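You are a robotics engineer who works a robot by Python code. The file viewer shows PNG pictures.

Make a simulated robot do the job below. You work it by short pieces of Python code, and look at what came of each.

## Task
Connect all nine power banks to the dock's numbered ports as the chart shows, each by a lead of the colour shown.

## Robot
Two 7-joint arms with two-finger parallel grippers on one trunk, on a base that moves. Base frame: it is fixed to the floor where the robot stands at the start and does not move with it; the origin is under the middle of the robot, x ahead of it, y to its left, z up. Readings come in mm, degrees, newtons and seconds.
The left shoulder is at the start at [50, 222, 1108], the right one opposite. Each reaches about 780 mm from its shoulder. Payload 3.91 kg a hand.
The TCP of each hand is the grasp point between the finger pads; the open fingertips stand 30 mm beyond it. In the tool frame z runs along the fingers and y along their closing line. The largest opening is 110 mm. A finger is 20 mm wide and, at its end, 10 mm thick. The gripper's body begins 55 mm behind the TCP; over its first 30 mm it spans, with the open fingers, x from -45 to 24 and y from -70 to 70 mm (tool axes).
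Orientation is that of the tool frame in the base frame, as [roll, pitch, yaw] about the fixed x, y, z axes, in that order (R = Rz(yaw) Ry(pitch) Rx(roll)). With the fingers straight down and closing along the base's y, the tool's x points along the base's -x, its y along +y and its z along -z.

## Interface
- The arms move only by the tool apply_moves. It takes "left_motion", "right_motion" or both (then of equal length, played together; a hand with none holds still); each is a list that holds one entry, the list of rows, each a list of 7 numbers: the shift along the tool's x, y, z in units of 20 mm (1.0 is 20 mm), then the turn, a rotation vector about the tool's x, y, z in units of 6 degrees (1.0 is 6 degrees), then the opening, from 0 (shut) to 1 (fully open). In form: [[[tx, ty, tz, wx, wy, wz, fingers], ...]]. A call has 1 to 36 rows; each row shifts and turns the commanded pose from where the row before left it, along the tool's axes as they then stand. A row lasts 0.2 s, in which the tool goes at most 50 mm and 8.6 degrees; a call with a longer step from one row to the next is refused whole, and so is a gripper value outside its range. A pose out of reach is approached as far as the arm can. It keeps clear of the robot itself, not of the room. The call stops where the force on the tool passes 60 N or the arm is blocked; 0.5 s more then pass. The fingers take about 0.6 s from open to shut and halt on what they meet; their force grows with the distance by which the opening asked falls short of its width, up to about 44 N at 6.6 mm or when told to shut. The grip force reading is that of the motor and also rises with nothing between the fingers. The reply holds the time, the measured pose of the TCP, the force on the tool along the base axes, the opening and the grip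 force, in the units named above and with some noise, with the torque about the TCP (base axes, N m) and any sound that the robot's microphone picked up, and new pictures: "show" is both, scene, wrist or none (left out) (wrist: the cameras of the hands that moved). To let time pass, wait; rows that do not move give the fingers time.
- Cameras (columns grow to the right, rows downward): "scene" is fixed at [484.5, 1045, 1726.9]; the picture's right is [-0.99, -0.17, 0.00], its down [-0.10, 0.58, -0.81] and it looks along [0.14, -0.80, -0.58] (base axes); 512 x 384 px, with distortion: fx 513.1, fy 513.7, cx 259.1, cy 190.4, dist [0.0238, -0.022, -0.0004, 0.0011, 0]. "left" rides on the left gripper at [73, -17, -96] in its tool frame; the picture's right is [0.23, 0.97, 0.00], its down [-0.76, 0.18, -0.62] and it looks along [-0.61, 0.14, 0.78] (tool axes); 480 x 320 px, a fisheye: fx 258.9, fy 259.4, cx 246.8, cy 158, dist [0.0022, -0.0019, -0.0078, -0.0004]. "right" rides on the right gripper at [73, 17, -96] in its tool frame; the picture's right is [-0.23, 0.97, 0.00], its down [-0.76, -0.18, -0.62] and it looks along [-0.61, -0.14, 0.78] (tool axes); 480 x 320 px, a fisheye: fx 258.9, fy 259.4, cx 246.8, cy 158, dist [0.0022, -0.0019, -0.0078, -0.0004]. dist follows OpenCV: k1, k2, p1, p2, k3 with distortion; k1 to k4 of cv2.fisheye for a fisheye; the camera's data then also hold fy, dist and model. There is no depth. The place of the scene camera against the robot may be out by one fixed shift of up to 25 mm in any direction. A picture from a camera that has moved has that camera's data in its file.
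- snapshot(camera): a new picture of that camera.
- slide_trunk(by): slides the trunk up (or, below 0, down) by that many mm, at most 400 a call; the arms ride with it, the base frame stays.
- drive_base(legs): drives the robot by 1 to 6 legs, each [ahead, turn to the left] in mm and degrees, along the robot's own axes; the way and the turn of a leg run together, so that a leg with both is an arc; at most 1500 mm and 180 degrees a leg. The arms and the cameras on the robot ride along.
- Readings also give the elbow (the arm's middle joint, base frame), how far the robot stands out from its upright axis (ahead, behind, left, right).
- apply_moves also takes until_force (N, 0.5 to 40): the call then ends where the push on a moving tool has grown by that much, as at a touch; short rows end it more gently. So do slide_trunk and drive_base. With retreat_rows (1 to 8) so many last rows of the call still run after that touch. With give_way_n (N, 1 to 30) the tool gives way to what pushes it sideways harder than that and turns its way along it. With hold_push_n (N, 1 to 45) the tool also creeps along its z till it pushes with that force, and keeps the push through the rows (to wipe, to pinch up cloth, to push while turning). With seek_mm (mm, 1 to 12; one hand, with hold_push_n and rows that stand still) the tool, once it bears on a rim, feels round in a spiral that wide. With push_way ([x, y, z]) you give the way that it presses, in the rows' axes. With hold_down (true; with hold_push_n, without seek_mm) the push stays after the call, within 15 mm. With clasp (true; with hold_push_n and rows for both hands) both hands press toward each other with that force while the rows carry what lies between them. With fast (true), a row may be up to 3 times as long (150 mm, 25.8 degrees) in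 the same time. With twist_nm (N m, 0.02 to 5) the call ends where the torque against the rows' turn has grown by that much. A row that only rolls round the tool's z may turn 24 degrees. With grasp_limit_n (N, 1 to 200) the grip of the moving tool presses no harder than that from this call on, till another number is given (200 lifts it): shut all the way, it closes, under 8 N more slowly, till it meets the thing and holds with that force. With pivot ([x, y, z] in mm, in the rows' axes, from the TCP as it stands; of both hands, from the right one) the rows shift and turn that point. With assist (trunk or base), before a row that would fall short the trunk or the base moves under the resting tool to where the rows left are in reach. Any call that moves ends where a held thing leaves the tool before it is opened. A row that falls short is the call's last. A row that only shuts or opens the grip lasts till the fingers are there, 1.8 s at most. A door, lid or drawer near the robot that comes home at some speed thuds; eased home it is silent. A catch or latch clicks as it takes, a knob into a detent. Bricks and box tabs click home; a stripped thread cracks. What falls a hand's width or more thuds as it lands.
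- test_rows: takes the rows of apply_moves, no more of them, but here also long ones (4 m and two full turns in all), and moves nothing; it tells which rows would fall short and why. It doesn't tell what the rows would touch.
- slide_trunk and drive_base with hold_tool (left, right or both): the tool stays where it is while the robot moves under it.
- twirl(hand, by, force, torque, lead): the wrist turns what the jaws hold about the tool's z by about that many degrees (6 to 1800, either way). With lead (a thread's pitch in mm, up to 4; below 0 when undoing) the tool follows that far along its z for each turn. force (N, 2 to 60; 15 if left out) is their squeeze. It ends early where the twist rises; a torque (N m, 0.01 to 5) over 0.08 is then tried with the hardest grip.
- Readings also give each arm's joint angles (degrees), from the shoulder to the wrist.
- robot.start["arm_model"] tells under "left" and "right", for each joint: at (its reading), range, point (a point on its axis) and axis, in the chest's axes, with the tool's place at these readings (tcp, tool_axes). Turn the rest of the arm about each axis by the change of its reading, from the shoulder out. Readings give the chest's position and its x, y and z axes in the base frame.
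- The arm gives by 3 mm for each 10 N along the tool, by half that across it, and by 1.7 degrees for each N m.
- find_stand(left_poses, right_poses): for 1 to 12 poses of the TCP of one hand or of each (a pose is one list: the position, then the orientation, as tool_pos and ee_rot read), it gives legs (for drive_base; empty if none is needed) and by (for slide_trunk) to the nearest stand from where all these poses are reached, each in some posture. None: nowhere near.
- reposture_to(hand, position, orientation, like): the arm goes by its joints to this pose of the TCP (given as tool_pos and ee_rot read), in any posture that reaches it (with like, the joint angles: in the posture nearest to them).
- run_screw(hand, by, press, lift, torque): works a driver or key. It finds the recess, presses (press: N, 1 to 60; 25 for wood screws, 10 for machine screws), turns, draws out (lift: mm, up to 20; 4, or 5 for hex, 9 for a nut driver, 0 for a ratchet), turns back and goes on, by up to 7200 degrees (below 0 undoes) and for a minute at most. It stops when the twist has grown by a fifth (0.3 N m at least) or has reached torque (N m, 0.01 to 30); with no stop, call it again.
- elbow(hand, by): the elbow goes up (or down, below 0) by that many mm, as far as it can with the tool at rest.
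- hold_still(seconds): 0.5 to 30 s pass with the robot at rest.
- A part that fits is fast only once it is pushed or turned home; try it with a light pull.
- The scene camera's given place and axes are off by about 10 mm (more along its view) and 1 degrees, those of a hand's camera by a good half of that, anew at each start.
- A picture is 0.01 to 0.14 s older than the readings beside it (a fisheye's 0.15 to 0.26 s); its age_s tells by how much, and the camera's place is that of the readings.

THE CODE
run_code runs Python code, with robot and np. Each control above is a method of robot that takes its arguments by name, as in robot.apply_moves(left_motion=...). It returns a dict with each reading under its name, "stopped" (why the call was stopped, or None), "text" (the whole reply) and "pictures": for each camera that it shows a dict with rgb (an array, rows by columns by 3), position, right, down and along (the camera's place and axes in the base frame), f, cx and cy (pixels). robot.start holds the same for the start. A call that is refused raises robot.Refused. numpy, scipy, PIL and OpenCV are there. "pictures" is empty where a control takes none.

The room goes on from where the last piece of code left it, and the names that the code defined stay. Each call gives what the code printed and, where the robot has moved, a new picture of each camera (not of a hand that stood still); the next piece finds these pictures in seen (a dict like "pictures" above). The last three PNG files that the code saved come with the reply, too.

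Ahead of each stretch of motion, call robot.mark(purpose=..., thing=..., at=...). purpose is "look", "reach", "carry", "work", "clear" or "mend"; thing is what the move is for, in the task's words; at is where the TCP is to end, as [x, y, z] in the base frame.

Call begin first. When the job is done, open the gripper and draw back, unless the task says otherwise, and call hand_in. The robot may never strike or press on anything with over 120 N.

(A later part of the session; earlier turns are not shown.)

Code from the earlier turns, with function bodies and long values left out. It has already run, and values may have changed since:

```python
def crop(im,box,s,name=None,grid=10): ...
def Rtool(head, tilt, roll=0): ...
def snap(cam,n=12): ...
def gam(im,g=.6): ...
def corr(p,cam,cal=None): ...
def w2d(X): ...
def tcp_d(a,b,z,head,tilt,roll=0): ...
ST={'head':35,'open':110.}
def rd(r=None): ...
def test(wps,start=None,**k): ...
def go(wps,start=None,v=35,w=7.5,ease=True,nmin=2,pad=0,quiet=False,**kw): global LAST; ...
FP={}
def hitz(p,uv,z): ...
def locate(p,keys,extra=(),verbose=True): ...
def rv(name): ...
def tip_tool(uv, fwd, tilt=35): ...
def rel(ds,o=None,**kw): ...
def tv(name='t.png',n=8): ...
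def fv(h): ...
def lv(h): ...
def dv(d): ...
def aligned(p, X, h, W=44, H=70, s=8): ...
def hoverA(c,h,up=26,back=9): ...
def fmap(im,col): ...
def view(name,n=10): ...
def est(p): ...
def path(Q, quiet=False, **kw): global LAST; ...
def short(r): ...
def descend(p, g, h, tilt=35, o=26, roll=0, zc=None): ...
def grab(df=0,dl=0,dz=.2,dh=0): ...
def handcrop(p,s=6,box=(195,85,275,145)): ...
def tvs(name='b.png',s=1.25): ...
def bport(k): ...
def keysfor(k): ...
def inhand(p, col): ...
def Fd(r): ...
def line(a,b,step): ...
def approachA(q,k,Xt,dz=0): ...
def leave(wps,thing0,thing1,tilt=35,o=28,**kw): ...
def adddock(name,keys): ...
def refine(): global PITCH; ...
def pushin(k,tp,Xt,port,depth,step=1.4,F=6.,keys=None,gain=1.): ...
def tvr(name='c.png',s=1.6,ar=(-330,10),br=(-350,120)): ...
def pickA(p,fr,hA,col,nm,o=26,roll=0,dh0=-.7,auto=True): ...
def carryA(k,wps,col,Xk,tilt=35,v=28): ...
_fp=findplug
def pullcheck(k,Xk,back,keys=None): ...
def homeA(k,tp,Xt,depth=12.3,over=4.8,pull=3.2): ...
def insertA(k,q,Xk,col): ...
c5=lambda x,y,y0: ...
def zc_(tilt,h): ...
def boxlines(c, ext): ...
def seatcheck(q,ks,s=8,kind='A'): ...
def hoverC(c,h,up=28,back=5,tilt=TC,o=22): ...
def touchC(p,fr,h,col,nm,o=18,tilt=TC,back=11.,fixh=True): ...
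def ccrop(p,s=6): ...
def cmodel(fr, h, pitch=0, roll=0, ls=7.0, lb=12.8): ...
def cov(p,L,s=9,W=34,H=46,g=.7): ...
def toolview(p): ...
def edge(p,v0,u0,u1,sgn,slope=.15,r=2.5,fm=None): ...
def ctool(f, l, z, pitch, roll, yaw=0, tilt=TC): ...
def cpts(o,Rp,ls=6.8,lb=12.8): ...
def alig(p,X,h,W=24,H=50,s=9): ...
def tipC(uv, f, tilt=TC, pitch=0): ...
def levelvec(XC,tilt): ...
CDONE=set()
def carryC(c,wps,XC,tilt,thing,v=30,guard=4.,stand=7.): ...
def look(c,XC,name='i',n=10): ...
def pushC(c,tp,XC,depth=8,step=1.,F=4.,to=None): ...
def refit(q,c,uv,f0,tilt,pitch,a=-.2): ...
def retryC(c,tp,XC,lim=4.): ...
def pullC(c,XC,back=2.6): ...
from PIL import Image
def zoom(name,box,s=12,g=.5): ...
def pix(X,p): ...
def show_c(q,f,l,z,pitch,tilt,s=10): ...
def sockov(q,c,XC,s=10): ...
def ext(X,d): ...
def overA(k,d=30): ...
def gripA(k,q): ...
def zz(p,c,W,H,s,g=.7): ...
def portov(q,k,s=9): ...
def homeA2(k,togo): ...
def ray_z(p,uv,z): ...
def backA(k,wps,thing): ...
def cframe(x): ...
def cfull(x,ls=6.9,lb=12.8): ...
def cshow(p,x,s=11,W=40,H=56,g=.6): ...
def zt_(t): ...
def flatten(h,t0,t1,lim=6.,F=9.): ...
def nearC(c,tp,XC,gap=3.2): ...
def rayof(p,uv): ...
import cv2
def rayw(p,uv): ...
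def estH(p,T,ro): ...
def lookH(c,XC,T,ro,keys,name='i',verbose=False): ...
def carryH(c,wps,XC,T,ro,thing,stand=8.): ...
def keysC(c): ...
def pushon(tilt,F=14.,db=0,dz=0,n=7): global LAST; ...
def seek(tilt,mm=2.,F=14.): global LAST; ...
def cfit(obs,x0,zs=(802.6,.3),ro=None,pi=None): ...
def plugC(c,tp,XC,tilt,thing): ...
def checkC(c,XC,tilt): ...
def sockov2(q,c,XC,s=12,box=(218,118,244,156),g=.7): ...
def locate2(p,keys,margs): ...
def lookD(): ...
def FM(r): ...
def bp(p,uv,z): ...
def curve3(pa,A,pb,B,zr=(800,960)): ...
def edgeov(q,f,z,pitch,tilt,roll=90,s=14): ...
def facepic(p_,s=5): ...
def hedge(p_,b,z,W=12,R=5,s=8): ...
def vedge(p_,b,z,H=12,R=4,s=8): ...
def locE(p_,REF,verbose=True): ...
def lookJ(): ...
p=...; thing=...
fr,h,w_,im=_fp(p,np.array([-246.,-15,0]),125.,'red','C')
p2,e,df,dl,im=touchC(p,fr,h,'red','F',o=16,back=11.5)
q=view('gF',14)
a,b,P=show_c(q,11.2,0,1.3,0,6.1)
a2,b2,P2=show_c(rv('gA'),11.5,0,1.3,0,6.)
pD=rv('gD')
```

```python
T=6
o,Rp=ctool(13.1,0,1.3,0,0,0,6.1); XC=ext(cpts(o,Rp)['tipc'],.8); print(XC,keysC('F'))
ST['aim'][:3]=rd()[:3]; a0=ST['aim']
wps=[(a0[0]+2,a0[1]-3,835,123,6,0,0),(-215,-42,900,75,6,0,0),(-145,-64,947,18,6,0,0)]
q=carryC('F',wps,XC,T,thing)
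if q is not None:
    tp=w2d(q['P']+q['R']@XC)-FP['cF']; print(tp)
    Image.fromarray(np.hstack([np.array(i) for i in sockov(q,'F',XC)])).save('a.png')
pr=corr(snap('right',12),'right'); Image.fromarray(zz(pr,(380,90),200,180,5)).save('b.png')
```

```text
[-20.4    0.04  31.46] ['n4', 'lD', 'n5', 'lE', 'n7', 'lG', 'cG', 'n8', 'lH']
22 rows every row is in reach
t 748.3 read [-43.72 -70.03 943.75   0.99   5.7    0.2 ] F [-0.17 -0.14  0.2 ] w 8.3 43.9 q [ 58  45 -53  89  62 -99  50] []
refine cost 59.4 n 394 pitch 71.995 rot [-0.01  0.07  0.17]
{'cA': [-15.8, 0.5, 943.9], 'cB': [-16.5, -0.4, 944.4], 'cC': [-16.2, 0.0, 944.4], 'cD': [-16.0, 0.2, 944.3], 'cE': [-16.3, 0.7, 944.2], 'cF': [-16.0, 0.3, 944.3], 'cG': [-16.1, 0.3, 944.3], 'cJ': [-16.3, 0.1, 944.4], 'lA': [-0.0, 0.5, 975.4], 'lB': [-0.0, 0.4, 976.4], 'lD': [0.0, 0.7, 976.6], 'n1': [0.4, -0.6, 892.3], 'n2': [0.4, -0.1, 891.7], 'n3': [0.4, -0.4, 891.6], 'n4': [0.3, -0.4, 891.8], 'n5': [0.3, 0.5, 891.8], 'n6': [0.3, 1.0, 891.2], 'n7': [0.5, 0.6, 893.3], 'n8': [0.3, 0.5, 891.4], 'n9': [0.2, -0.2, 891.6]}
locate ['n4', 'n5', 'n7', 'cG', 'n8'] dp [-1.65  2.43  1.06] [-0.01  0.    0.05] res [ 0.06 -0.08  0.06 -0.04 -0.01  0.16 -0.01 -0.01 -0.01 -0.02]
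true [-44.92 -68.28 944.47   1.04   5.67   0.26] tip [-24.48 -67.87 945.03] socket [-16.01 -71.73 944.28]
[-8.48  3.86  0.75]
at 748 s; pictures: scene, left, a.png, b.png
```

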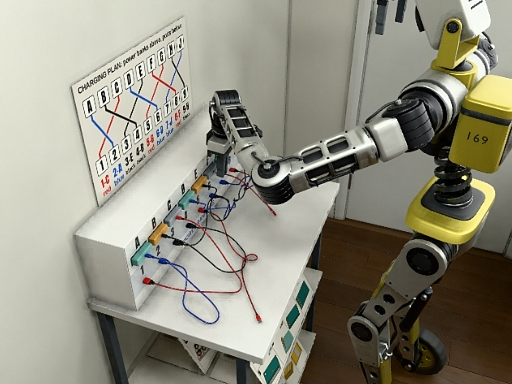

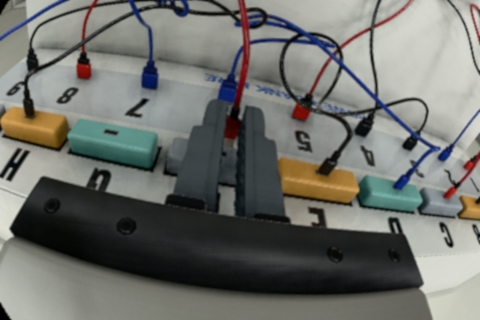

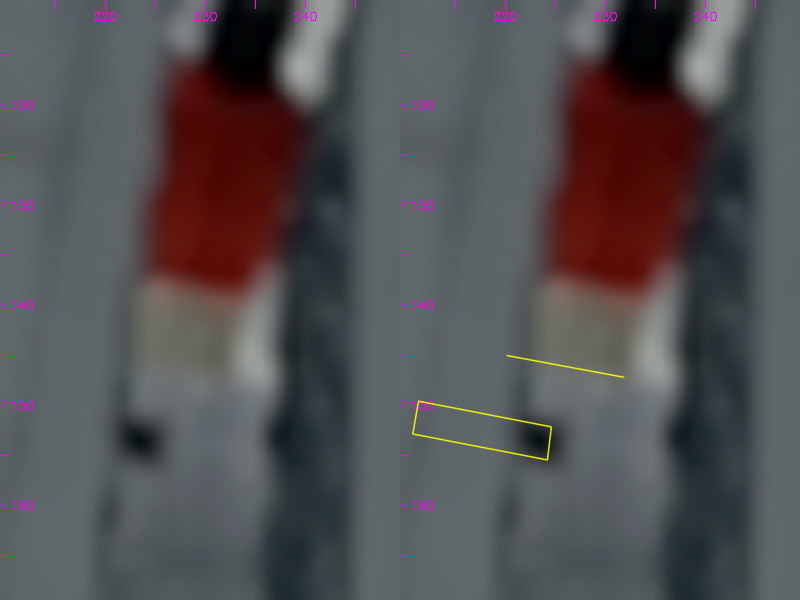

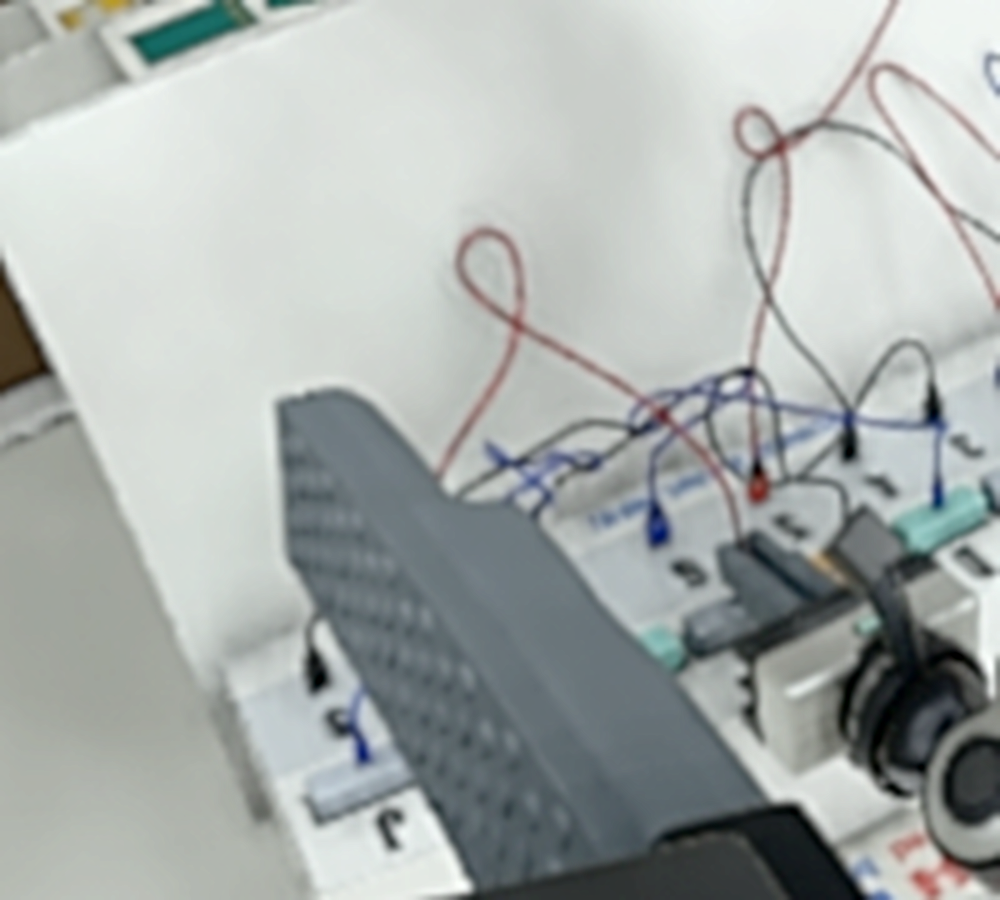

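```python
q2,tp2,r=plugC('F',tp,XC,T,thing); FM(r)
Image.fromarray(np.hstack([np.array(i) for i in sockov(q2,'F',XC)])).save('a.png')
```

```text
tip rel socket [-2.63  1.66 -1.18] hand [1.06 5.65 0.23]
t 751.5 read [-37.79 -77.17 942.93   0.7    5.3    0.3 ] F [-2.02 -0.12  0.1 ] w 8.3 44.0 q [ 59  43 -53  86  62 -99  49] ['stopped in row 9 (left hand): the force on the tool changed by as much as was asked; the c']
tip rel socket [ 0.11 -2.   -0.51] hand [0.84 5.27 0.26]
F [-2.02 -0.12  0.1 ] M [-0.03  0.08  0.02]
at 751 s; pictures: scene, left, a.png
```

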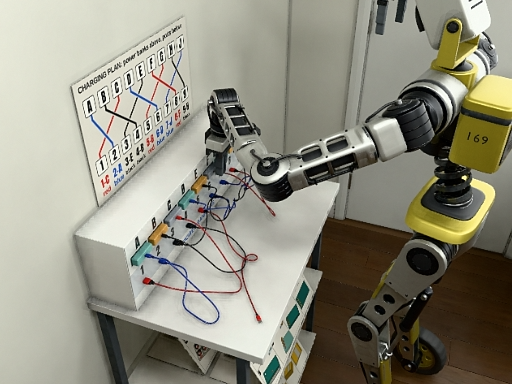

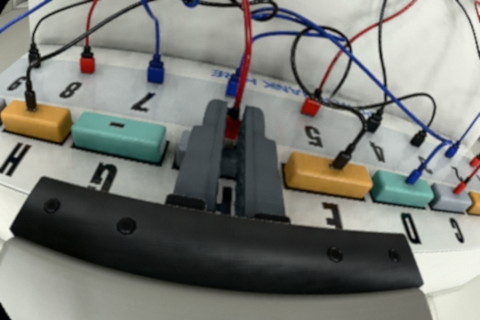

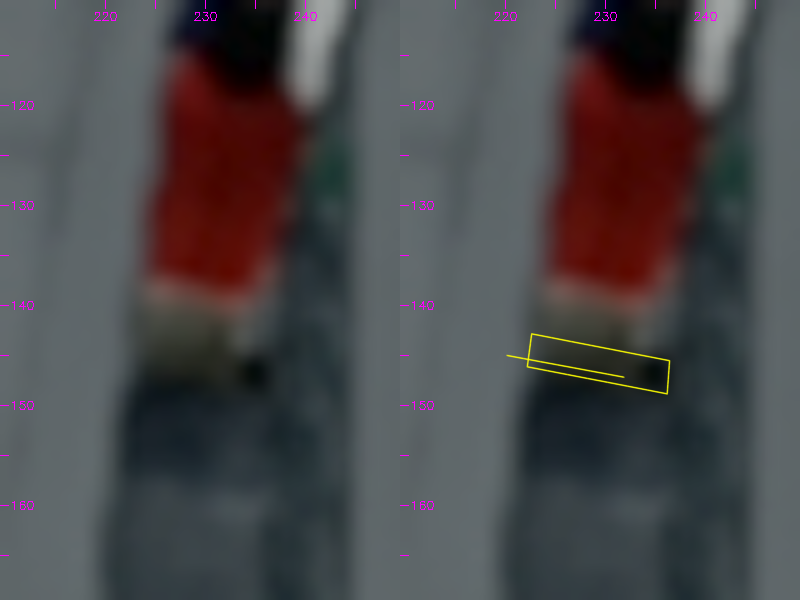

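```python
a0=ST['aim'].copy(); m=a0.copy(); m[:3]+=[-1.6,.8,.2]; m2=a0.copy(); m2[:3]+=[-1.4,1.9,.5]; z1=m2.copy(); z1[0]=a0[0]+5.5
r=path([(*m,0),(*m2,0),(*m2,0)]+[(*x,0) for x in line(m2,z1,1.)],until_force=7.); FM(r)
tp_old=tp2; q2,tp2=look('F',XC)
if r['stopped']: ST['aim'][0]=a0[0]+tp2[0]-tp_old[0]
Image.fromarray(np.hstack([np.array(i) for i in sockov(q2,'F',XC)])).save('a.png')
```

```text
t 753.8 read [-34.54 -73.82 943.73   0.68   5.3    0.1 ] F [-2.03 -1.05 -1.1 ] w 8.3 44.4 q [ 59  43 -52  86  62 -99  48] ['stopped in row 9 (left hand): the force on the tool changed by as much as was asked; the c']
F [-2.03 -1.05 -1.1 ] M [-0.02  0.04 -0.03]
tip rel socket [ 1.13  0.86 -0.77] hand [0.74 5.24 0.03]
at 754 s; pictures: scene, a.png
```

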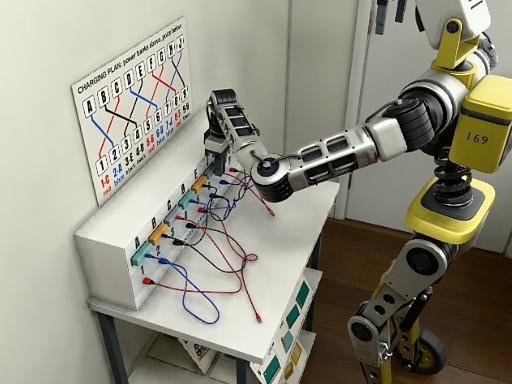

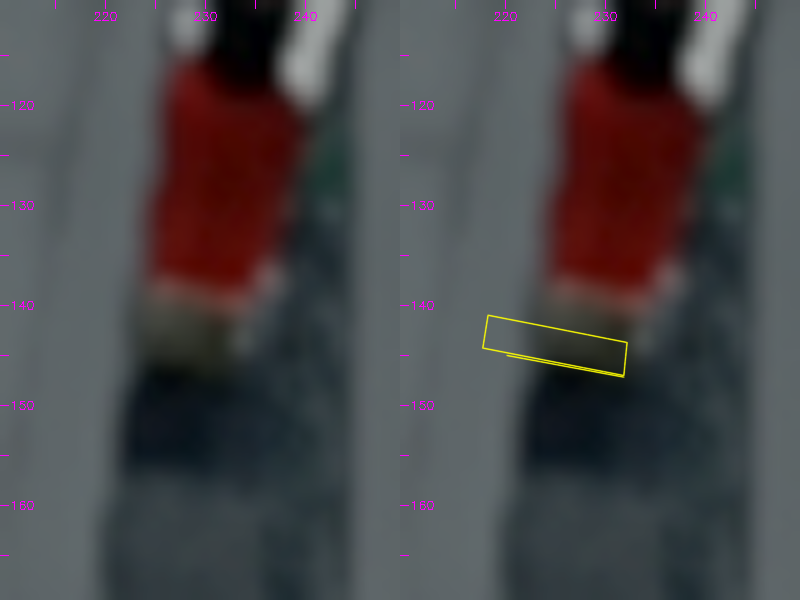

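```python
r=pushon(T,16.,db=-.5,dz=-.3,n=11); FM(r)
q2,tp2=look('F',XC)
Image.fromarray(np.hstack([np.array(i) for i in sockov(q2,'F',XC)])).save('a.png')
```

```text
t 756.4 read [-29.39 -74.35 943.9    0.5    4.7    0.4 ] F [-15.57   0.15   1.  ] w 8.3 43.6 q [ 60  42 -53  83  62 -99  46] ['heard: snap']
F [-11.24   0.14  -0.04] M [-0.01  0.35  0.  ]
tip rel socket [ 7.25  0.37 -0.89] hand [0.56 4.68 0.3 ]
at 756 s; pictures: scene, left, a.png
```

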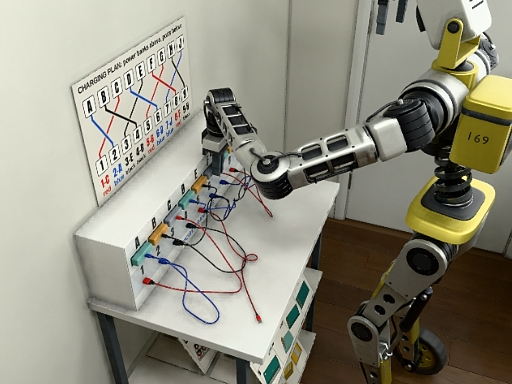

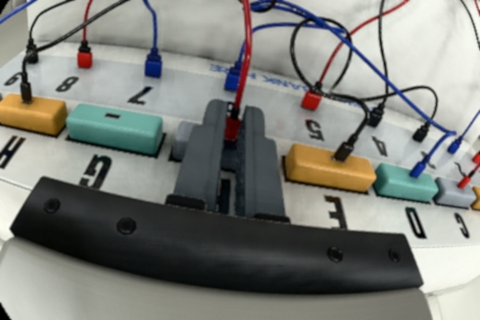

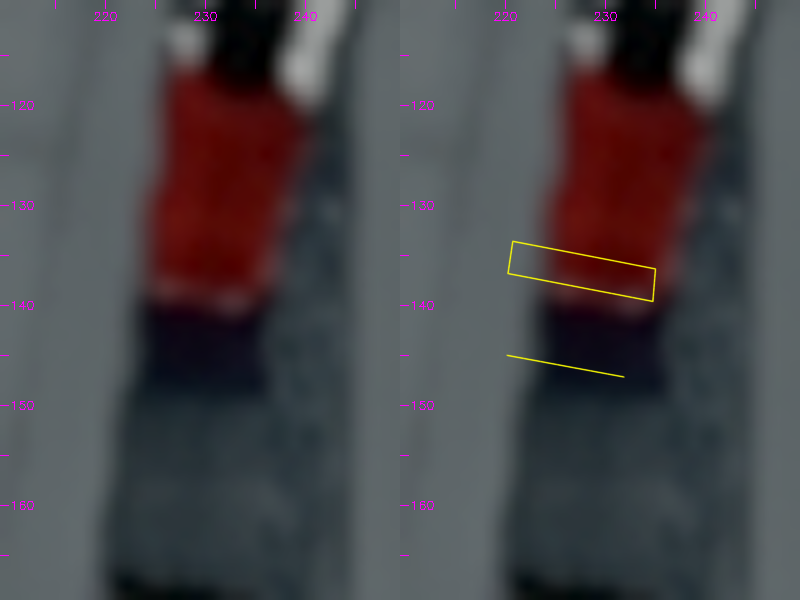

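```python
ok=checkC('F',XC,T); print(ok,CDONE)
qF=locate(rv('j'),keysC('F'),verbose=False)
Image.fromarray(np.hstack([np.array(i) for i in seatcheck(qF,'HED',kind='C')])).save('c.png')
ps=tvs('a.png',1.6)
Image.fromarray(np.hstack([zz(rv('tF'),(70,130),130,150,5),zz(rv('gD'),(70,50),140,100,5)[:,:700].repeat(1,0) if False else np.pad(zz(rv('gD'),(70,50),140,100,5),((0,250),(0,0),(0,0)))])).save('b.png')
```

```text
t 758.4 read [-29.73 -73.45 943.08   0.75   6.3   -0.2 ] F [ 6.08 -3.1  -2.5 ] w 8.3 44.3 q [ 59  43 -52  86  62 -98  48] []
tip rel socket [ 7.12  0.4  -0.77] hand [ 0.86  6.28 -0.28]
True {'B', 'H', 'J', 'C', 'A', 'F', 'D', 'E'}
at 758 s; pictures: scene, c.png, a.png, b.png
```

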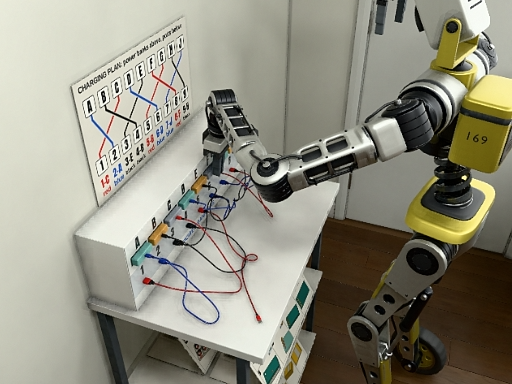

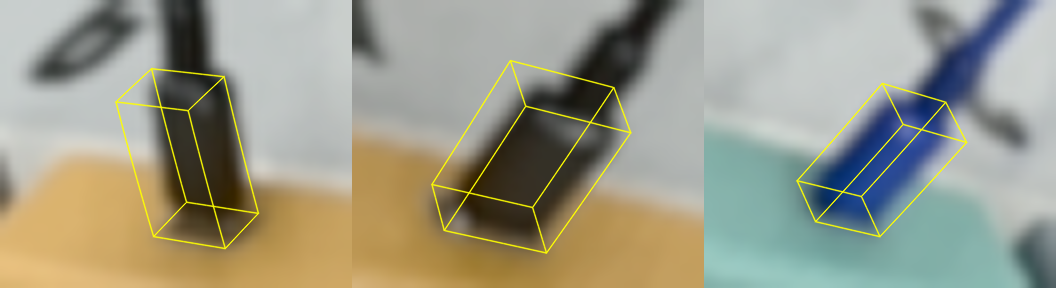

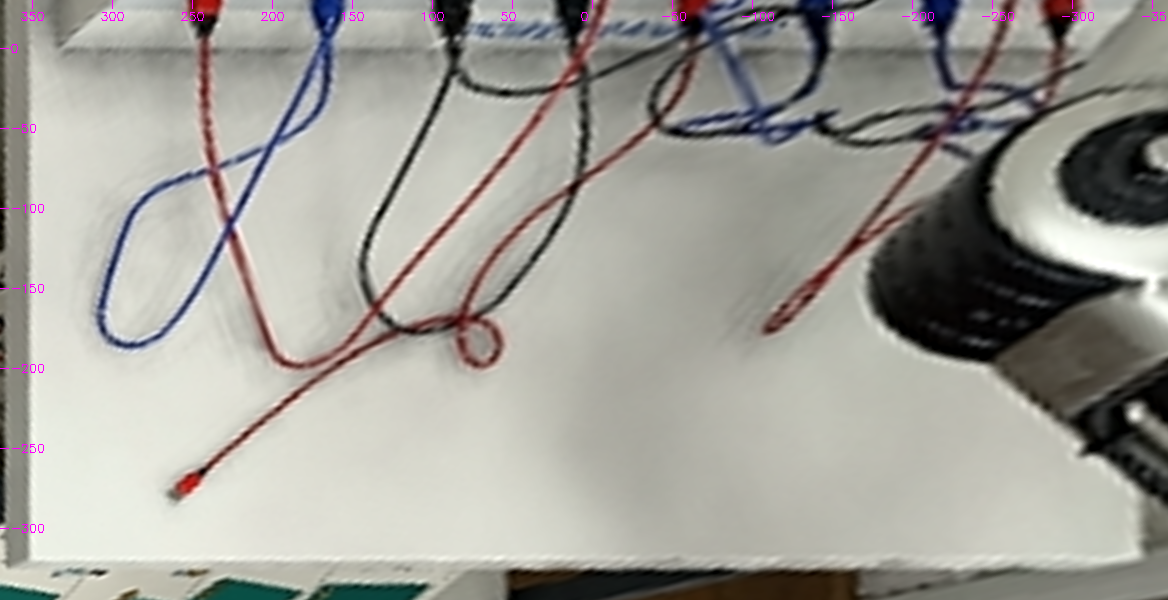

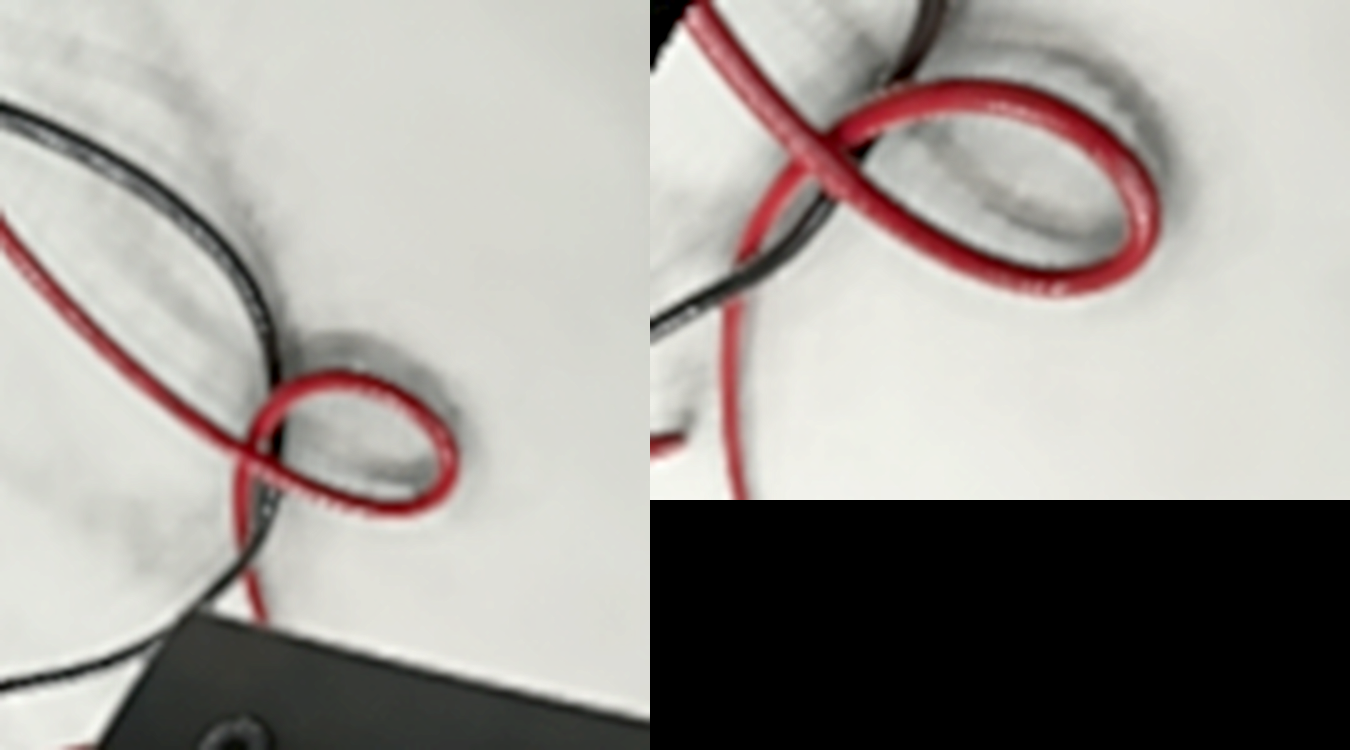

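```python
hv=hoverC((-273,253),128,up=28,back=7,tilt=6)
r=leave([(-120,-25,995,14,6,0,22),(-220,140,925,78,6,0,22),hv],thing,'red lead of port 5, small plug',tilt=6,o=20)
if r is not None:
    thing='red lead of port 5'; ST['aim'][:3]=rd()[:3]
    p=view('hG2'); fr,h,w_,im=_fp(p,np.array([-278.,258,0]),128.,'red','C'); print(fr,h,w_,est(p))
    Image.fromarray(np.hstack([cv2.resize(im,None,fx=2,fy=2)[:760],zz(p,(232,115),56,76,10)])).save('a.png')
    pr=corr(snap('right',16),'right'); Image.fromarray(zz(pr,(400,80),160,150,6)).save('b.png')
```

```text
21 rows every row is in reach
t 764.0 read [-270.48  240.29  831.36  128.67    6.     -0.  ] F [-0.11  1.    0.1 ] w 22.1 0.0 q [ 26 104 -73 108  84 -48 155] []
[-277.46  257.39  805.  ] 131.5763343749973 8.8 [-270.93  240.05  830.32  128.72    6.      0.01]
at 764 s; pictures: scene, left, a.png, b.png
```

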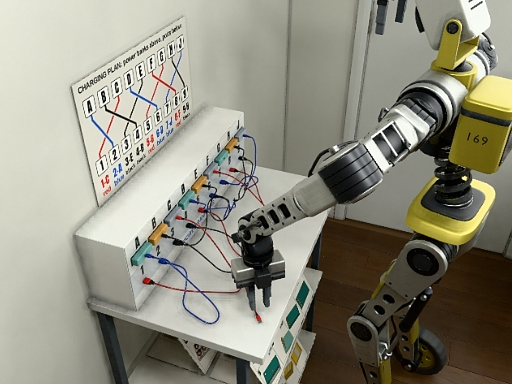

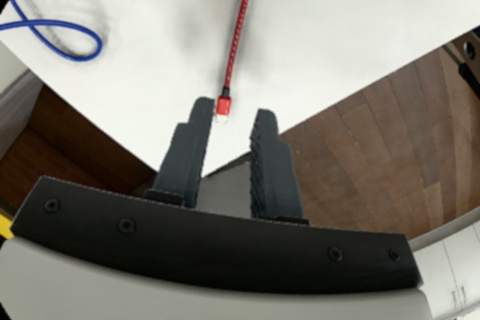

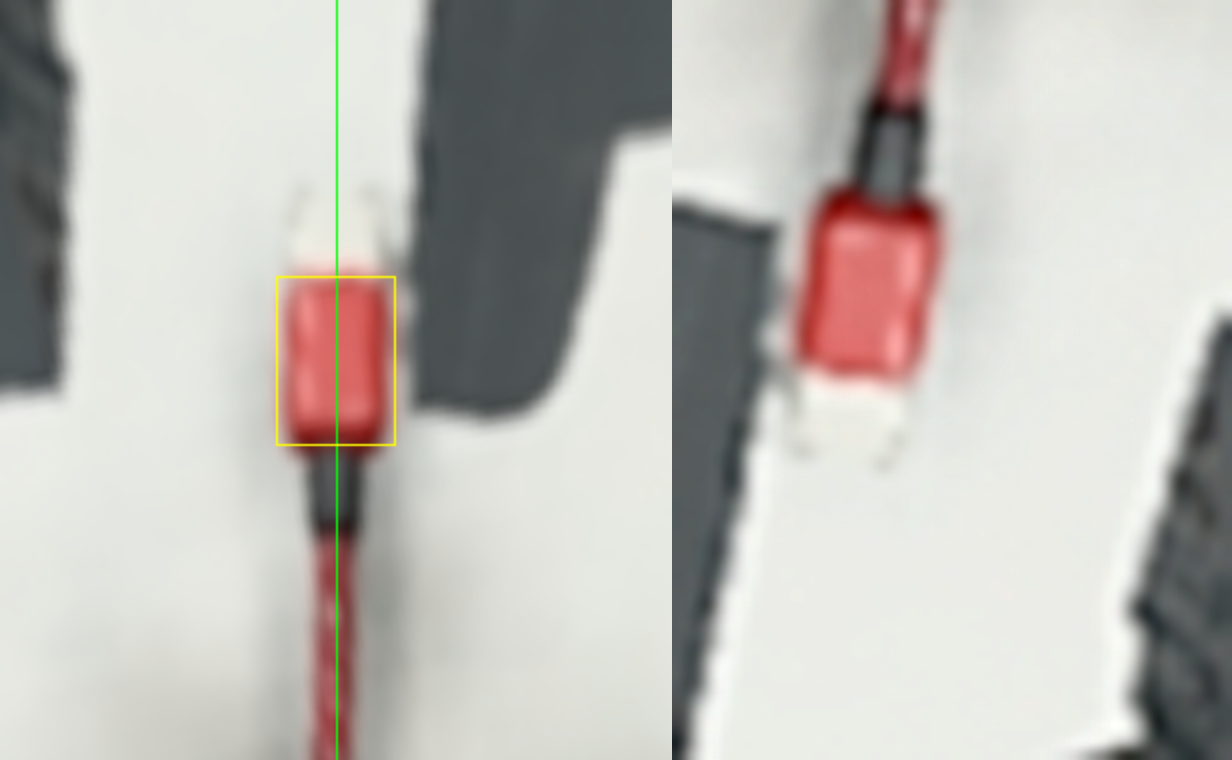

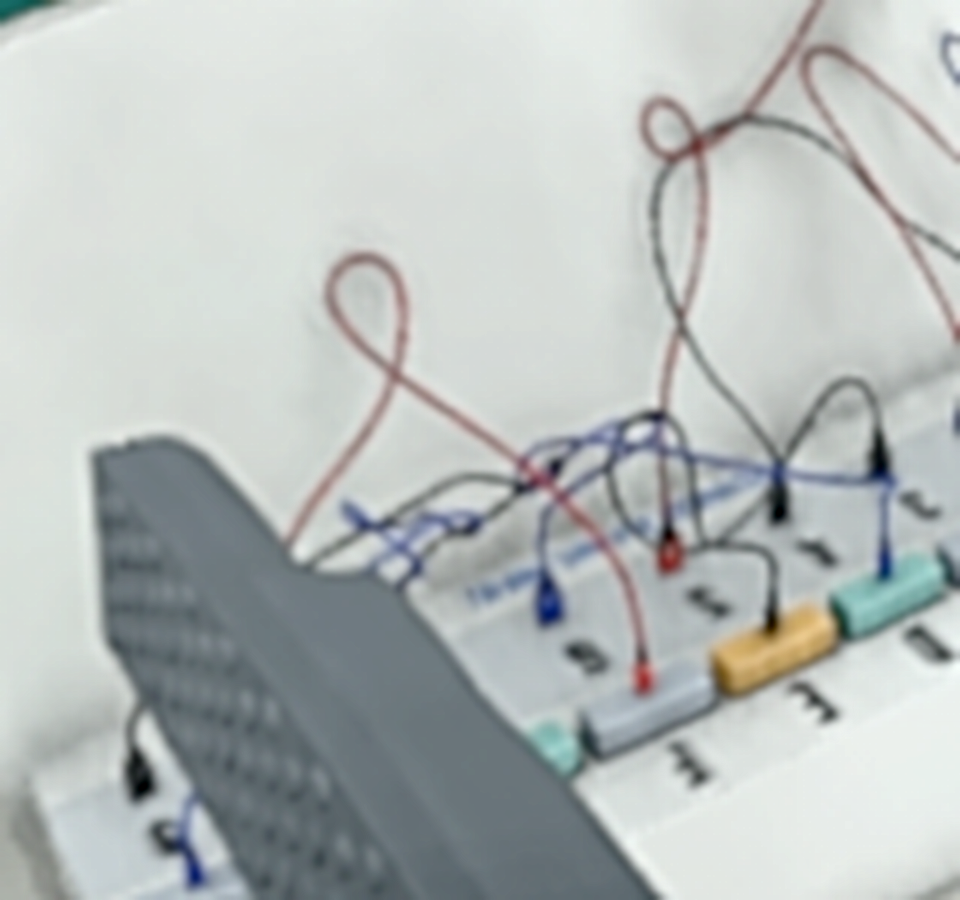

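```python
p2,e,df,dl,im=touchC(p,fr,h,'red','G2',o=16,back=11.5)
print(df,dl)
if abs(dl)<3 and 9<df<14:
    r=grab(float(np.clip(df+.6-11.8,-1.5,1.5)),dl,.2)
    q=view('gG2',14); print(est(q))
    a,b,P=show_c(q,12.,0,1.3,0,6.)
    Image.fromarray(np.hstack([zz(p2,(232,124),40,64,10)]+[np.array(i) for i in (a,b)])).save('a.png')
```

```text
t 766.9 read [-270.45  249.4   800.46  132.17    6.     -0.  ] F [ 1.52 -0.39  0.5 ] w 16.3 0.0 q [ 25  99 -75 103  84 -45 156] ['stopped in row 12 (left hand): the force on the tool changed by as much as was asked; the ']
est [-270.24  248.88  800.89  132.19    6.04    0.02] zt 799.489613315186 front ahead 11.101007326520477 left 0.7286694730301367 dh -0.6139941824856123
11.101007326520477 0.7286694730301367
t 767.9 read [-270.23  248.55  800.96  132.26    6.     -0.1 ] F [-0.17 -0.14  0.  ] w 8.4 44.3 q [ 25  99 -75 103  84 -45 157] []
[-270.62  247.75  801.05  132.28    5.98   -0.03]
{'tip': array([226.3, 144.9]), 'front': array([228.2, 137.7]), 'rear': array([232.1, 121.8]), 'rel': array([235.5, 105.8]), 'tipc': array([226.5, 143.5])}
at 768 s; pictures: scene, left, a.png
```

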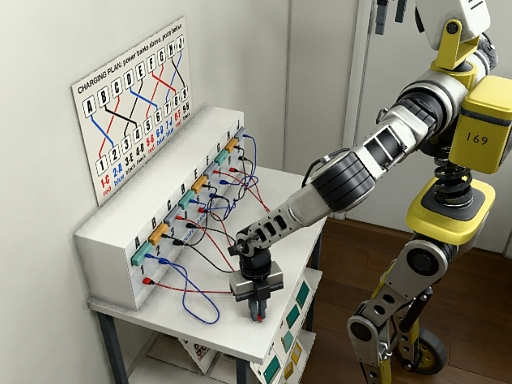

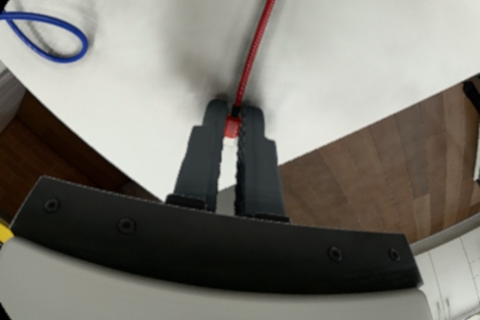

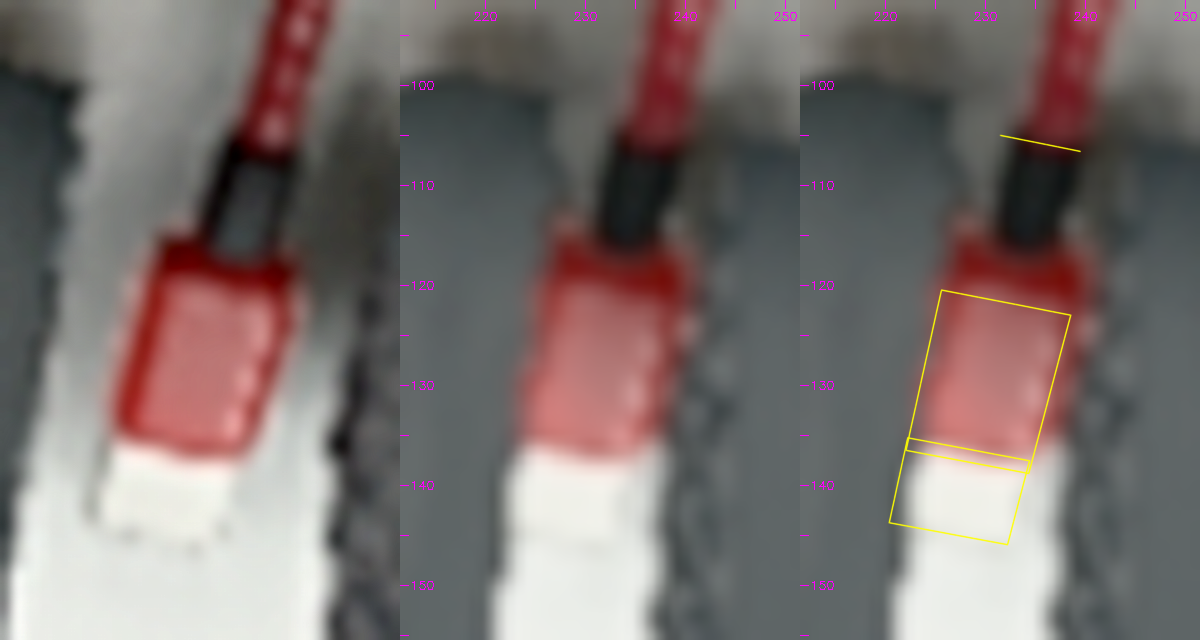

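```python
T=6
o,Rp=ctool(12.0,0,1.3,0,0,0,6.0); XC=ext(cpts(o,Rp)['tipc'],.8)+Rtool(0,6).T@np.array([-.2,-.3,.7]); print(XC,keysC('G'))
ST['aim'][:3]=rd()[:3]; a0=ST['aim']
wps=[(a0[0]-3,a0[1]-8,830,128,6,0,0),(-275,135,895,100,6,0,0),(-235,10,935,55,6,0,0),(-180,-85,950,22,6,0,0)]
t=test(wps+[(-110,-138,950,4,6,0,0),(-45,-144,944,0,6,0,0)],start=ST['aim'],v=30,w=7)
if 'every row' in t['text']:
    robot.mark(purpose='carry',thing=thing+', small plug to bank G',at=tcp_d(-29,-144,944,0,T)[0].round().tolist())
    r=go(wps,start=ST['aim'],v=30,w=7,quiet=True,until_force=4.); short(r)
    if r['stopped']: ST['aim']=rd()
    tvs('a.png',1.6); pr=corr(snap('right',12),'right'); Image.fromarray(zz(pr,(400,80),160,150,6)).save('b.png')
```

```text
[-19.18  -0.26  30.6 ] ['n5', 'lE', 'n6', 'lF', 'n8', 'lH', 'n9', 'lJ']
24 rows every row is in reach
t 784.5 read [-174.63  -85.5   949.66   22.71    5.9     0.4 ] F [-0.01 -0.41  0.  ] w 8.4 44.2 q [  51   52  -53  121   66 -106   95] []
at 785 s; pictures: scene, left, a.png, b.png
```

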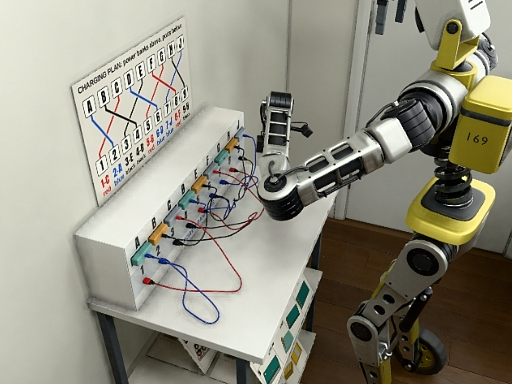

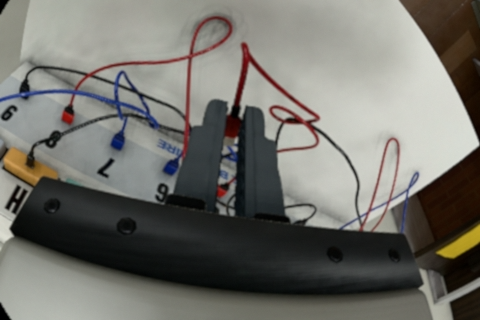

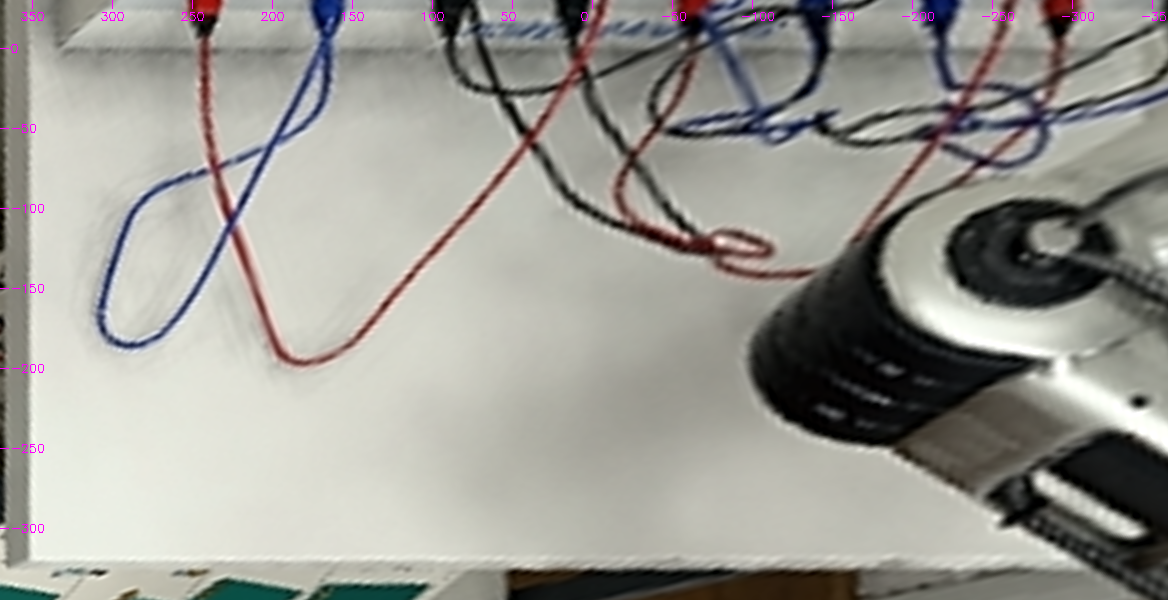

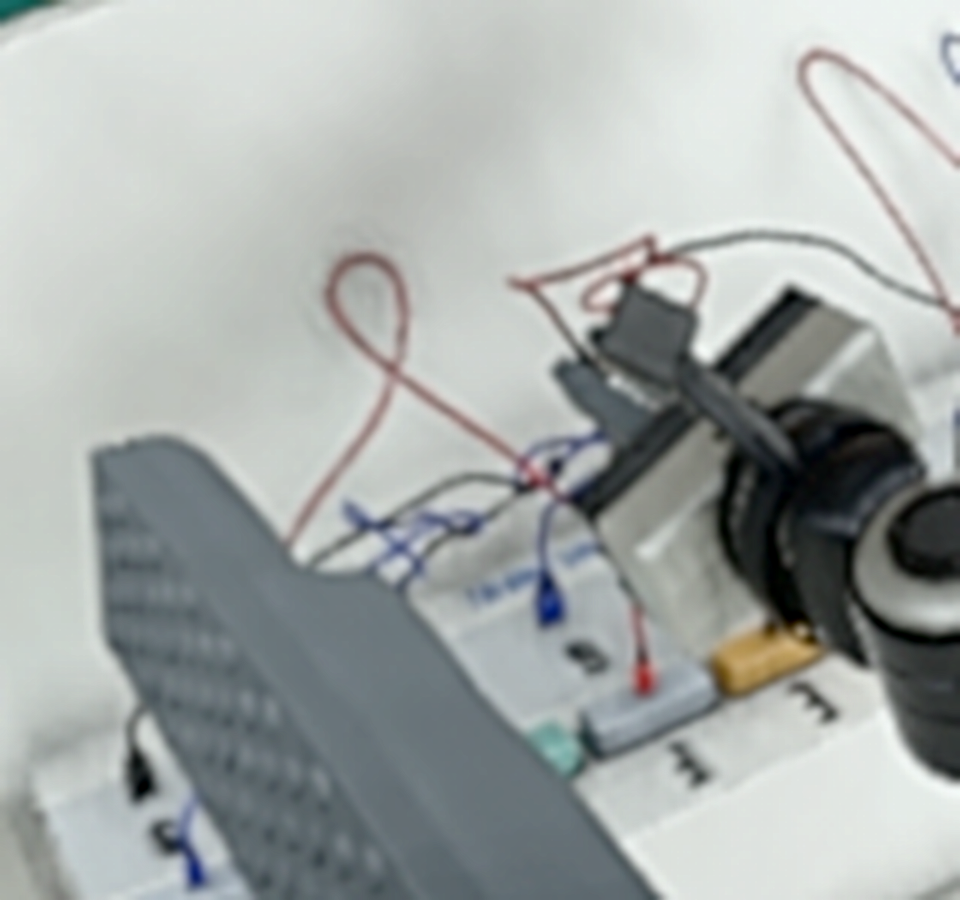

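```python
ST['aim'][:3]=rd()[:3]
q=carryC('G',[(-115,-135,950,5,6,0,0)],XC,T,thing)
if q is not None:
    tp=w2d(q['P']+q['R']@XC)-FP['cG']; print(tp)
    Image.fromarray(np.hstack([np.array(i) for i in sockov(q,'G',XC)])).save('a.png')
pr=corr(snap('right',12),'right'); Image.fromarray(zz(pr,(400,80),160,150,6)).save('b.png')
```

```text
7 rows every row is in reach
t 791.2 read [ -43.34 -142.13  940.96    0.68    5.9     0.1 ] F [ 0.36 -0.23  0.  ] w 8.4 44.0 q [ 65  36 -62  84  63 -97  56] []
refine cost 60.9 n 408 pitch 72.001 rot [-0.01  0.07  0.17]
{'cA': [-15.8, 0.5, 943.9], 'cB': [-16.5, -0.4, 944.4], 'cC': [-16.2, 0.0, 944.4], 'cD': [-16.0, 0.2, 944.3], 'cE': [-16.3, 0.7, 944.2], 'cF': [-16.0, 0.3, 944.3], 'cG': [-16.1, 0.3, 944.3], 'cJ': [-16.3, 0.1, 944.4], 'lA': [-0.0, 0.5, 975.4], 'lB': [-0.0, 0.4, 976.4], 'lD': [0.0, 0.7, 976.6], 'n1': [0.4, -0.6, 892.3], 'n2': [0.4, -0.1, 891.7], 'n3': [0.4, -0.4, 891.6], 'n4': [0.3, -0.4, 891.8], 'n5': [0.3, 0.5, 891.8], 'n6': [0.3, 1.0, 891.2], 'n7': [0.5, 0.6, 893.3], 'n8': [0.3, 0.5, 891.4], 'n9': [0.2, -0.2, 891.6]}
locate ['n5', 'n6', 'n8', 'n9'] dp [0.15 2.61 0.08] [-0.03  0.01  0.09] res [ 0.03 -0.08  0.08 -0.11 -0.07  0.15  0.07  0.05]
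true [ -42.8  -139.89  940.56    0.78    5.88    0.06] tip [ -23.66 -139.89  941.93] socket [ -16.11 -143.66  944.3 ]
[-7.56  3.77 -2.38]
at 791 s; pictures: scene, left, a.png, b.png
```

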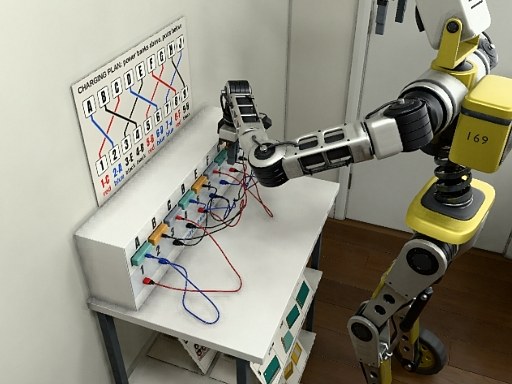

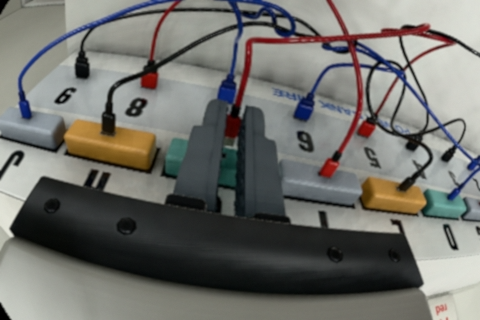

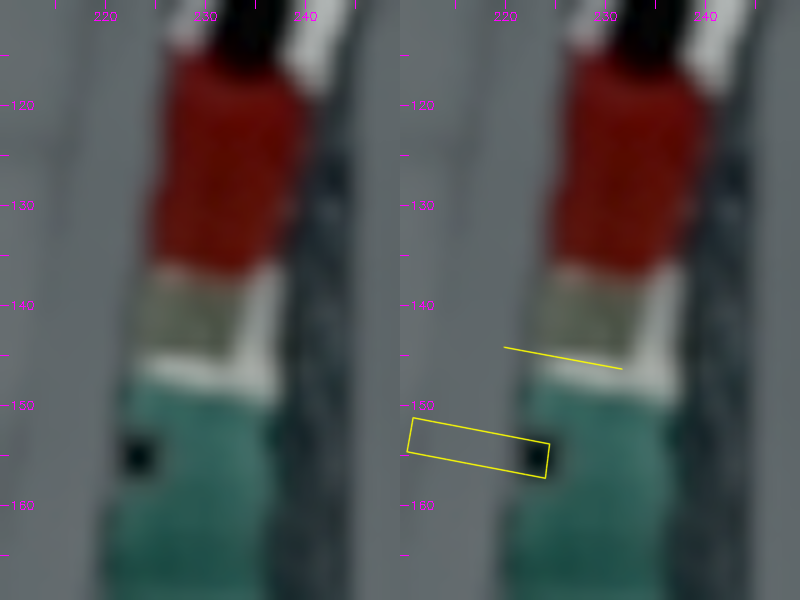

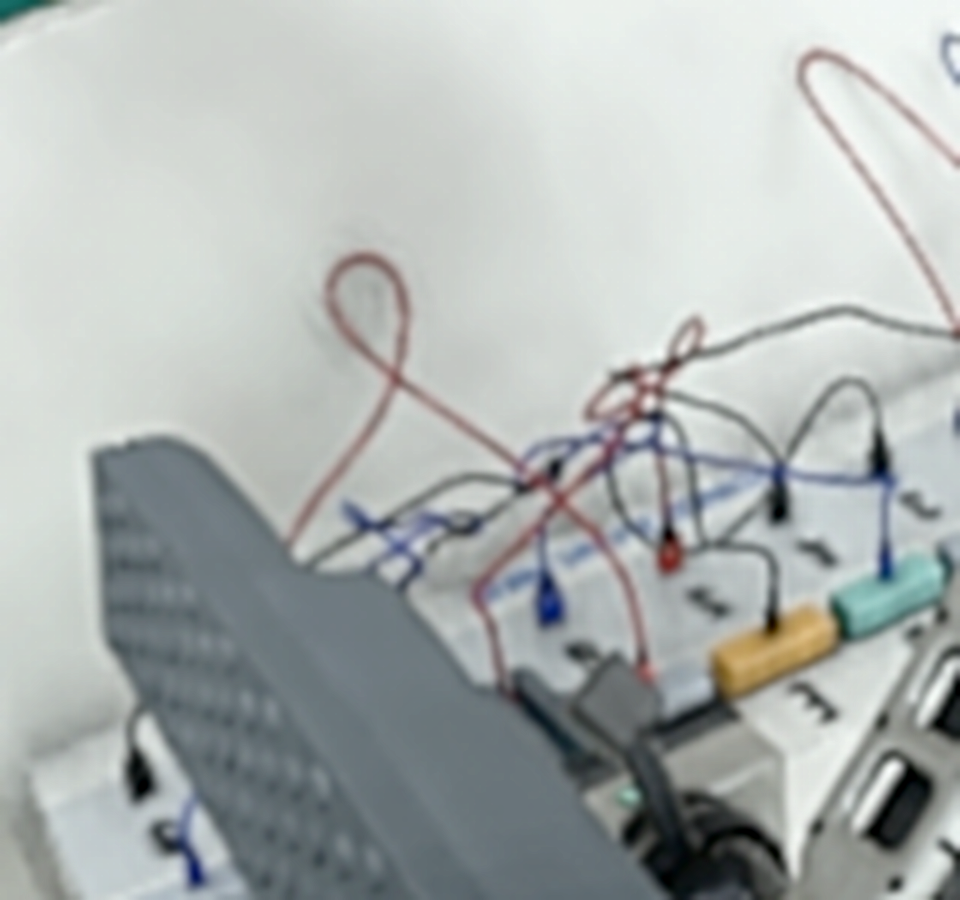

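```python
robot.mark(purpose='work',thing='%s: press its small plug into bank G'%thing,at=tcp_d(*(ST['aim']+[15,-3.8,2.4,0,0,0]))[0].round().tolist())
a0=ST['aim'].copy(); m=a0.copy(); m[:3]+=[3.,-tp[1],-tp[2]]; z1=m.copy(); z1[0]=a0[0]-tp[0]+5
r=path([(*x,0) for x in line(a0,m,2.)+line(m,z1,1.)],until_force=6.); FM(r)
q2,tp2=look('G',XC)
if r['stopped']: ST['aim'][0]=a0[0]+tp2[0]-tp[0]
Image.fromarray(np.hstack([np.array(i) for i in sockov(q2,'G',XC)])).save('a.png')
```

```text
t 794.1 read [ -34.66 -143.84  942.62    0.57    5.2     0.  ] F [-1.86 -0.4  -2.5 ] w 8.4 43.8 q [ 66  34 -62  80  64 -97  55] ['stopped in row 12 (left hand): the force on the tool changed by as much as was asked; the ']
F [-1.86 -0.4  -2.5 ] M [ 0.04  0.07 -0.03]
tip rel socket [ 1.12  0.36 -0.4 ] hand [0.64 5.14 0.04]
at 794 s; pictures: scene, left, a.png
```

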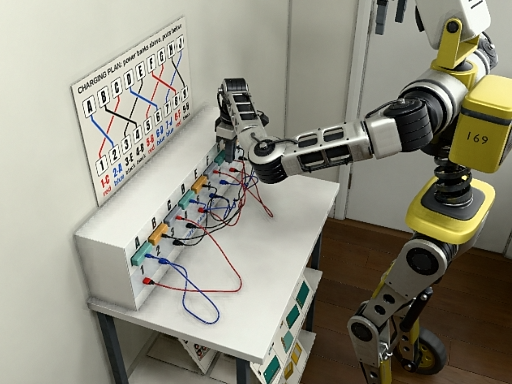

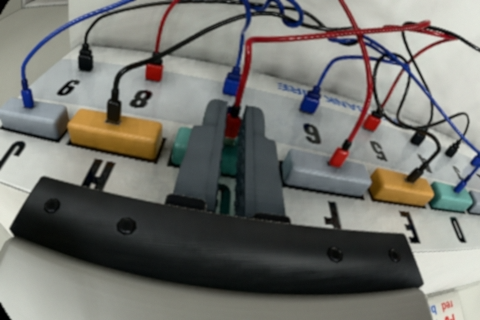

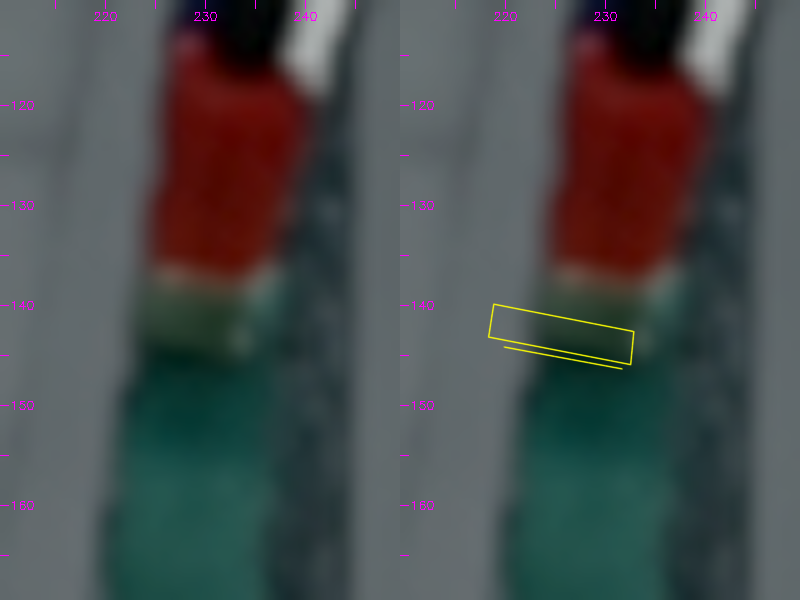

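```python
r=pushon(T,16.,db=-.2,dz=-.6,n=11); FM(r)
q2,tp2=look('G',XC)
Image.fromarray(np.hstack([np.array(i) for i in sockov(q2,'G',XC)])).save('a.png')
```

```text
t 796.8 read [ -29.42 -145.42  943.1     0.37    4.6    -0.  ] F [-15.88   1.1    0.4 ] w 8.4 43.9 q [ 67  33 -62  77  64 -97  53] ['heard: snap']
F [-11.82   0.95  -1.02] M [ 0.08  0.39 -0.02]
tip rel socket [ 7.14 -0.44 -0.48] hand [ 0.46  4.57 -0.07]
at 797 s; pictures: scene, left, a.png
```

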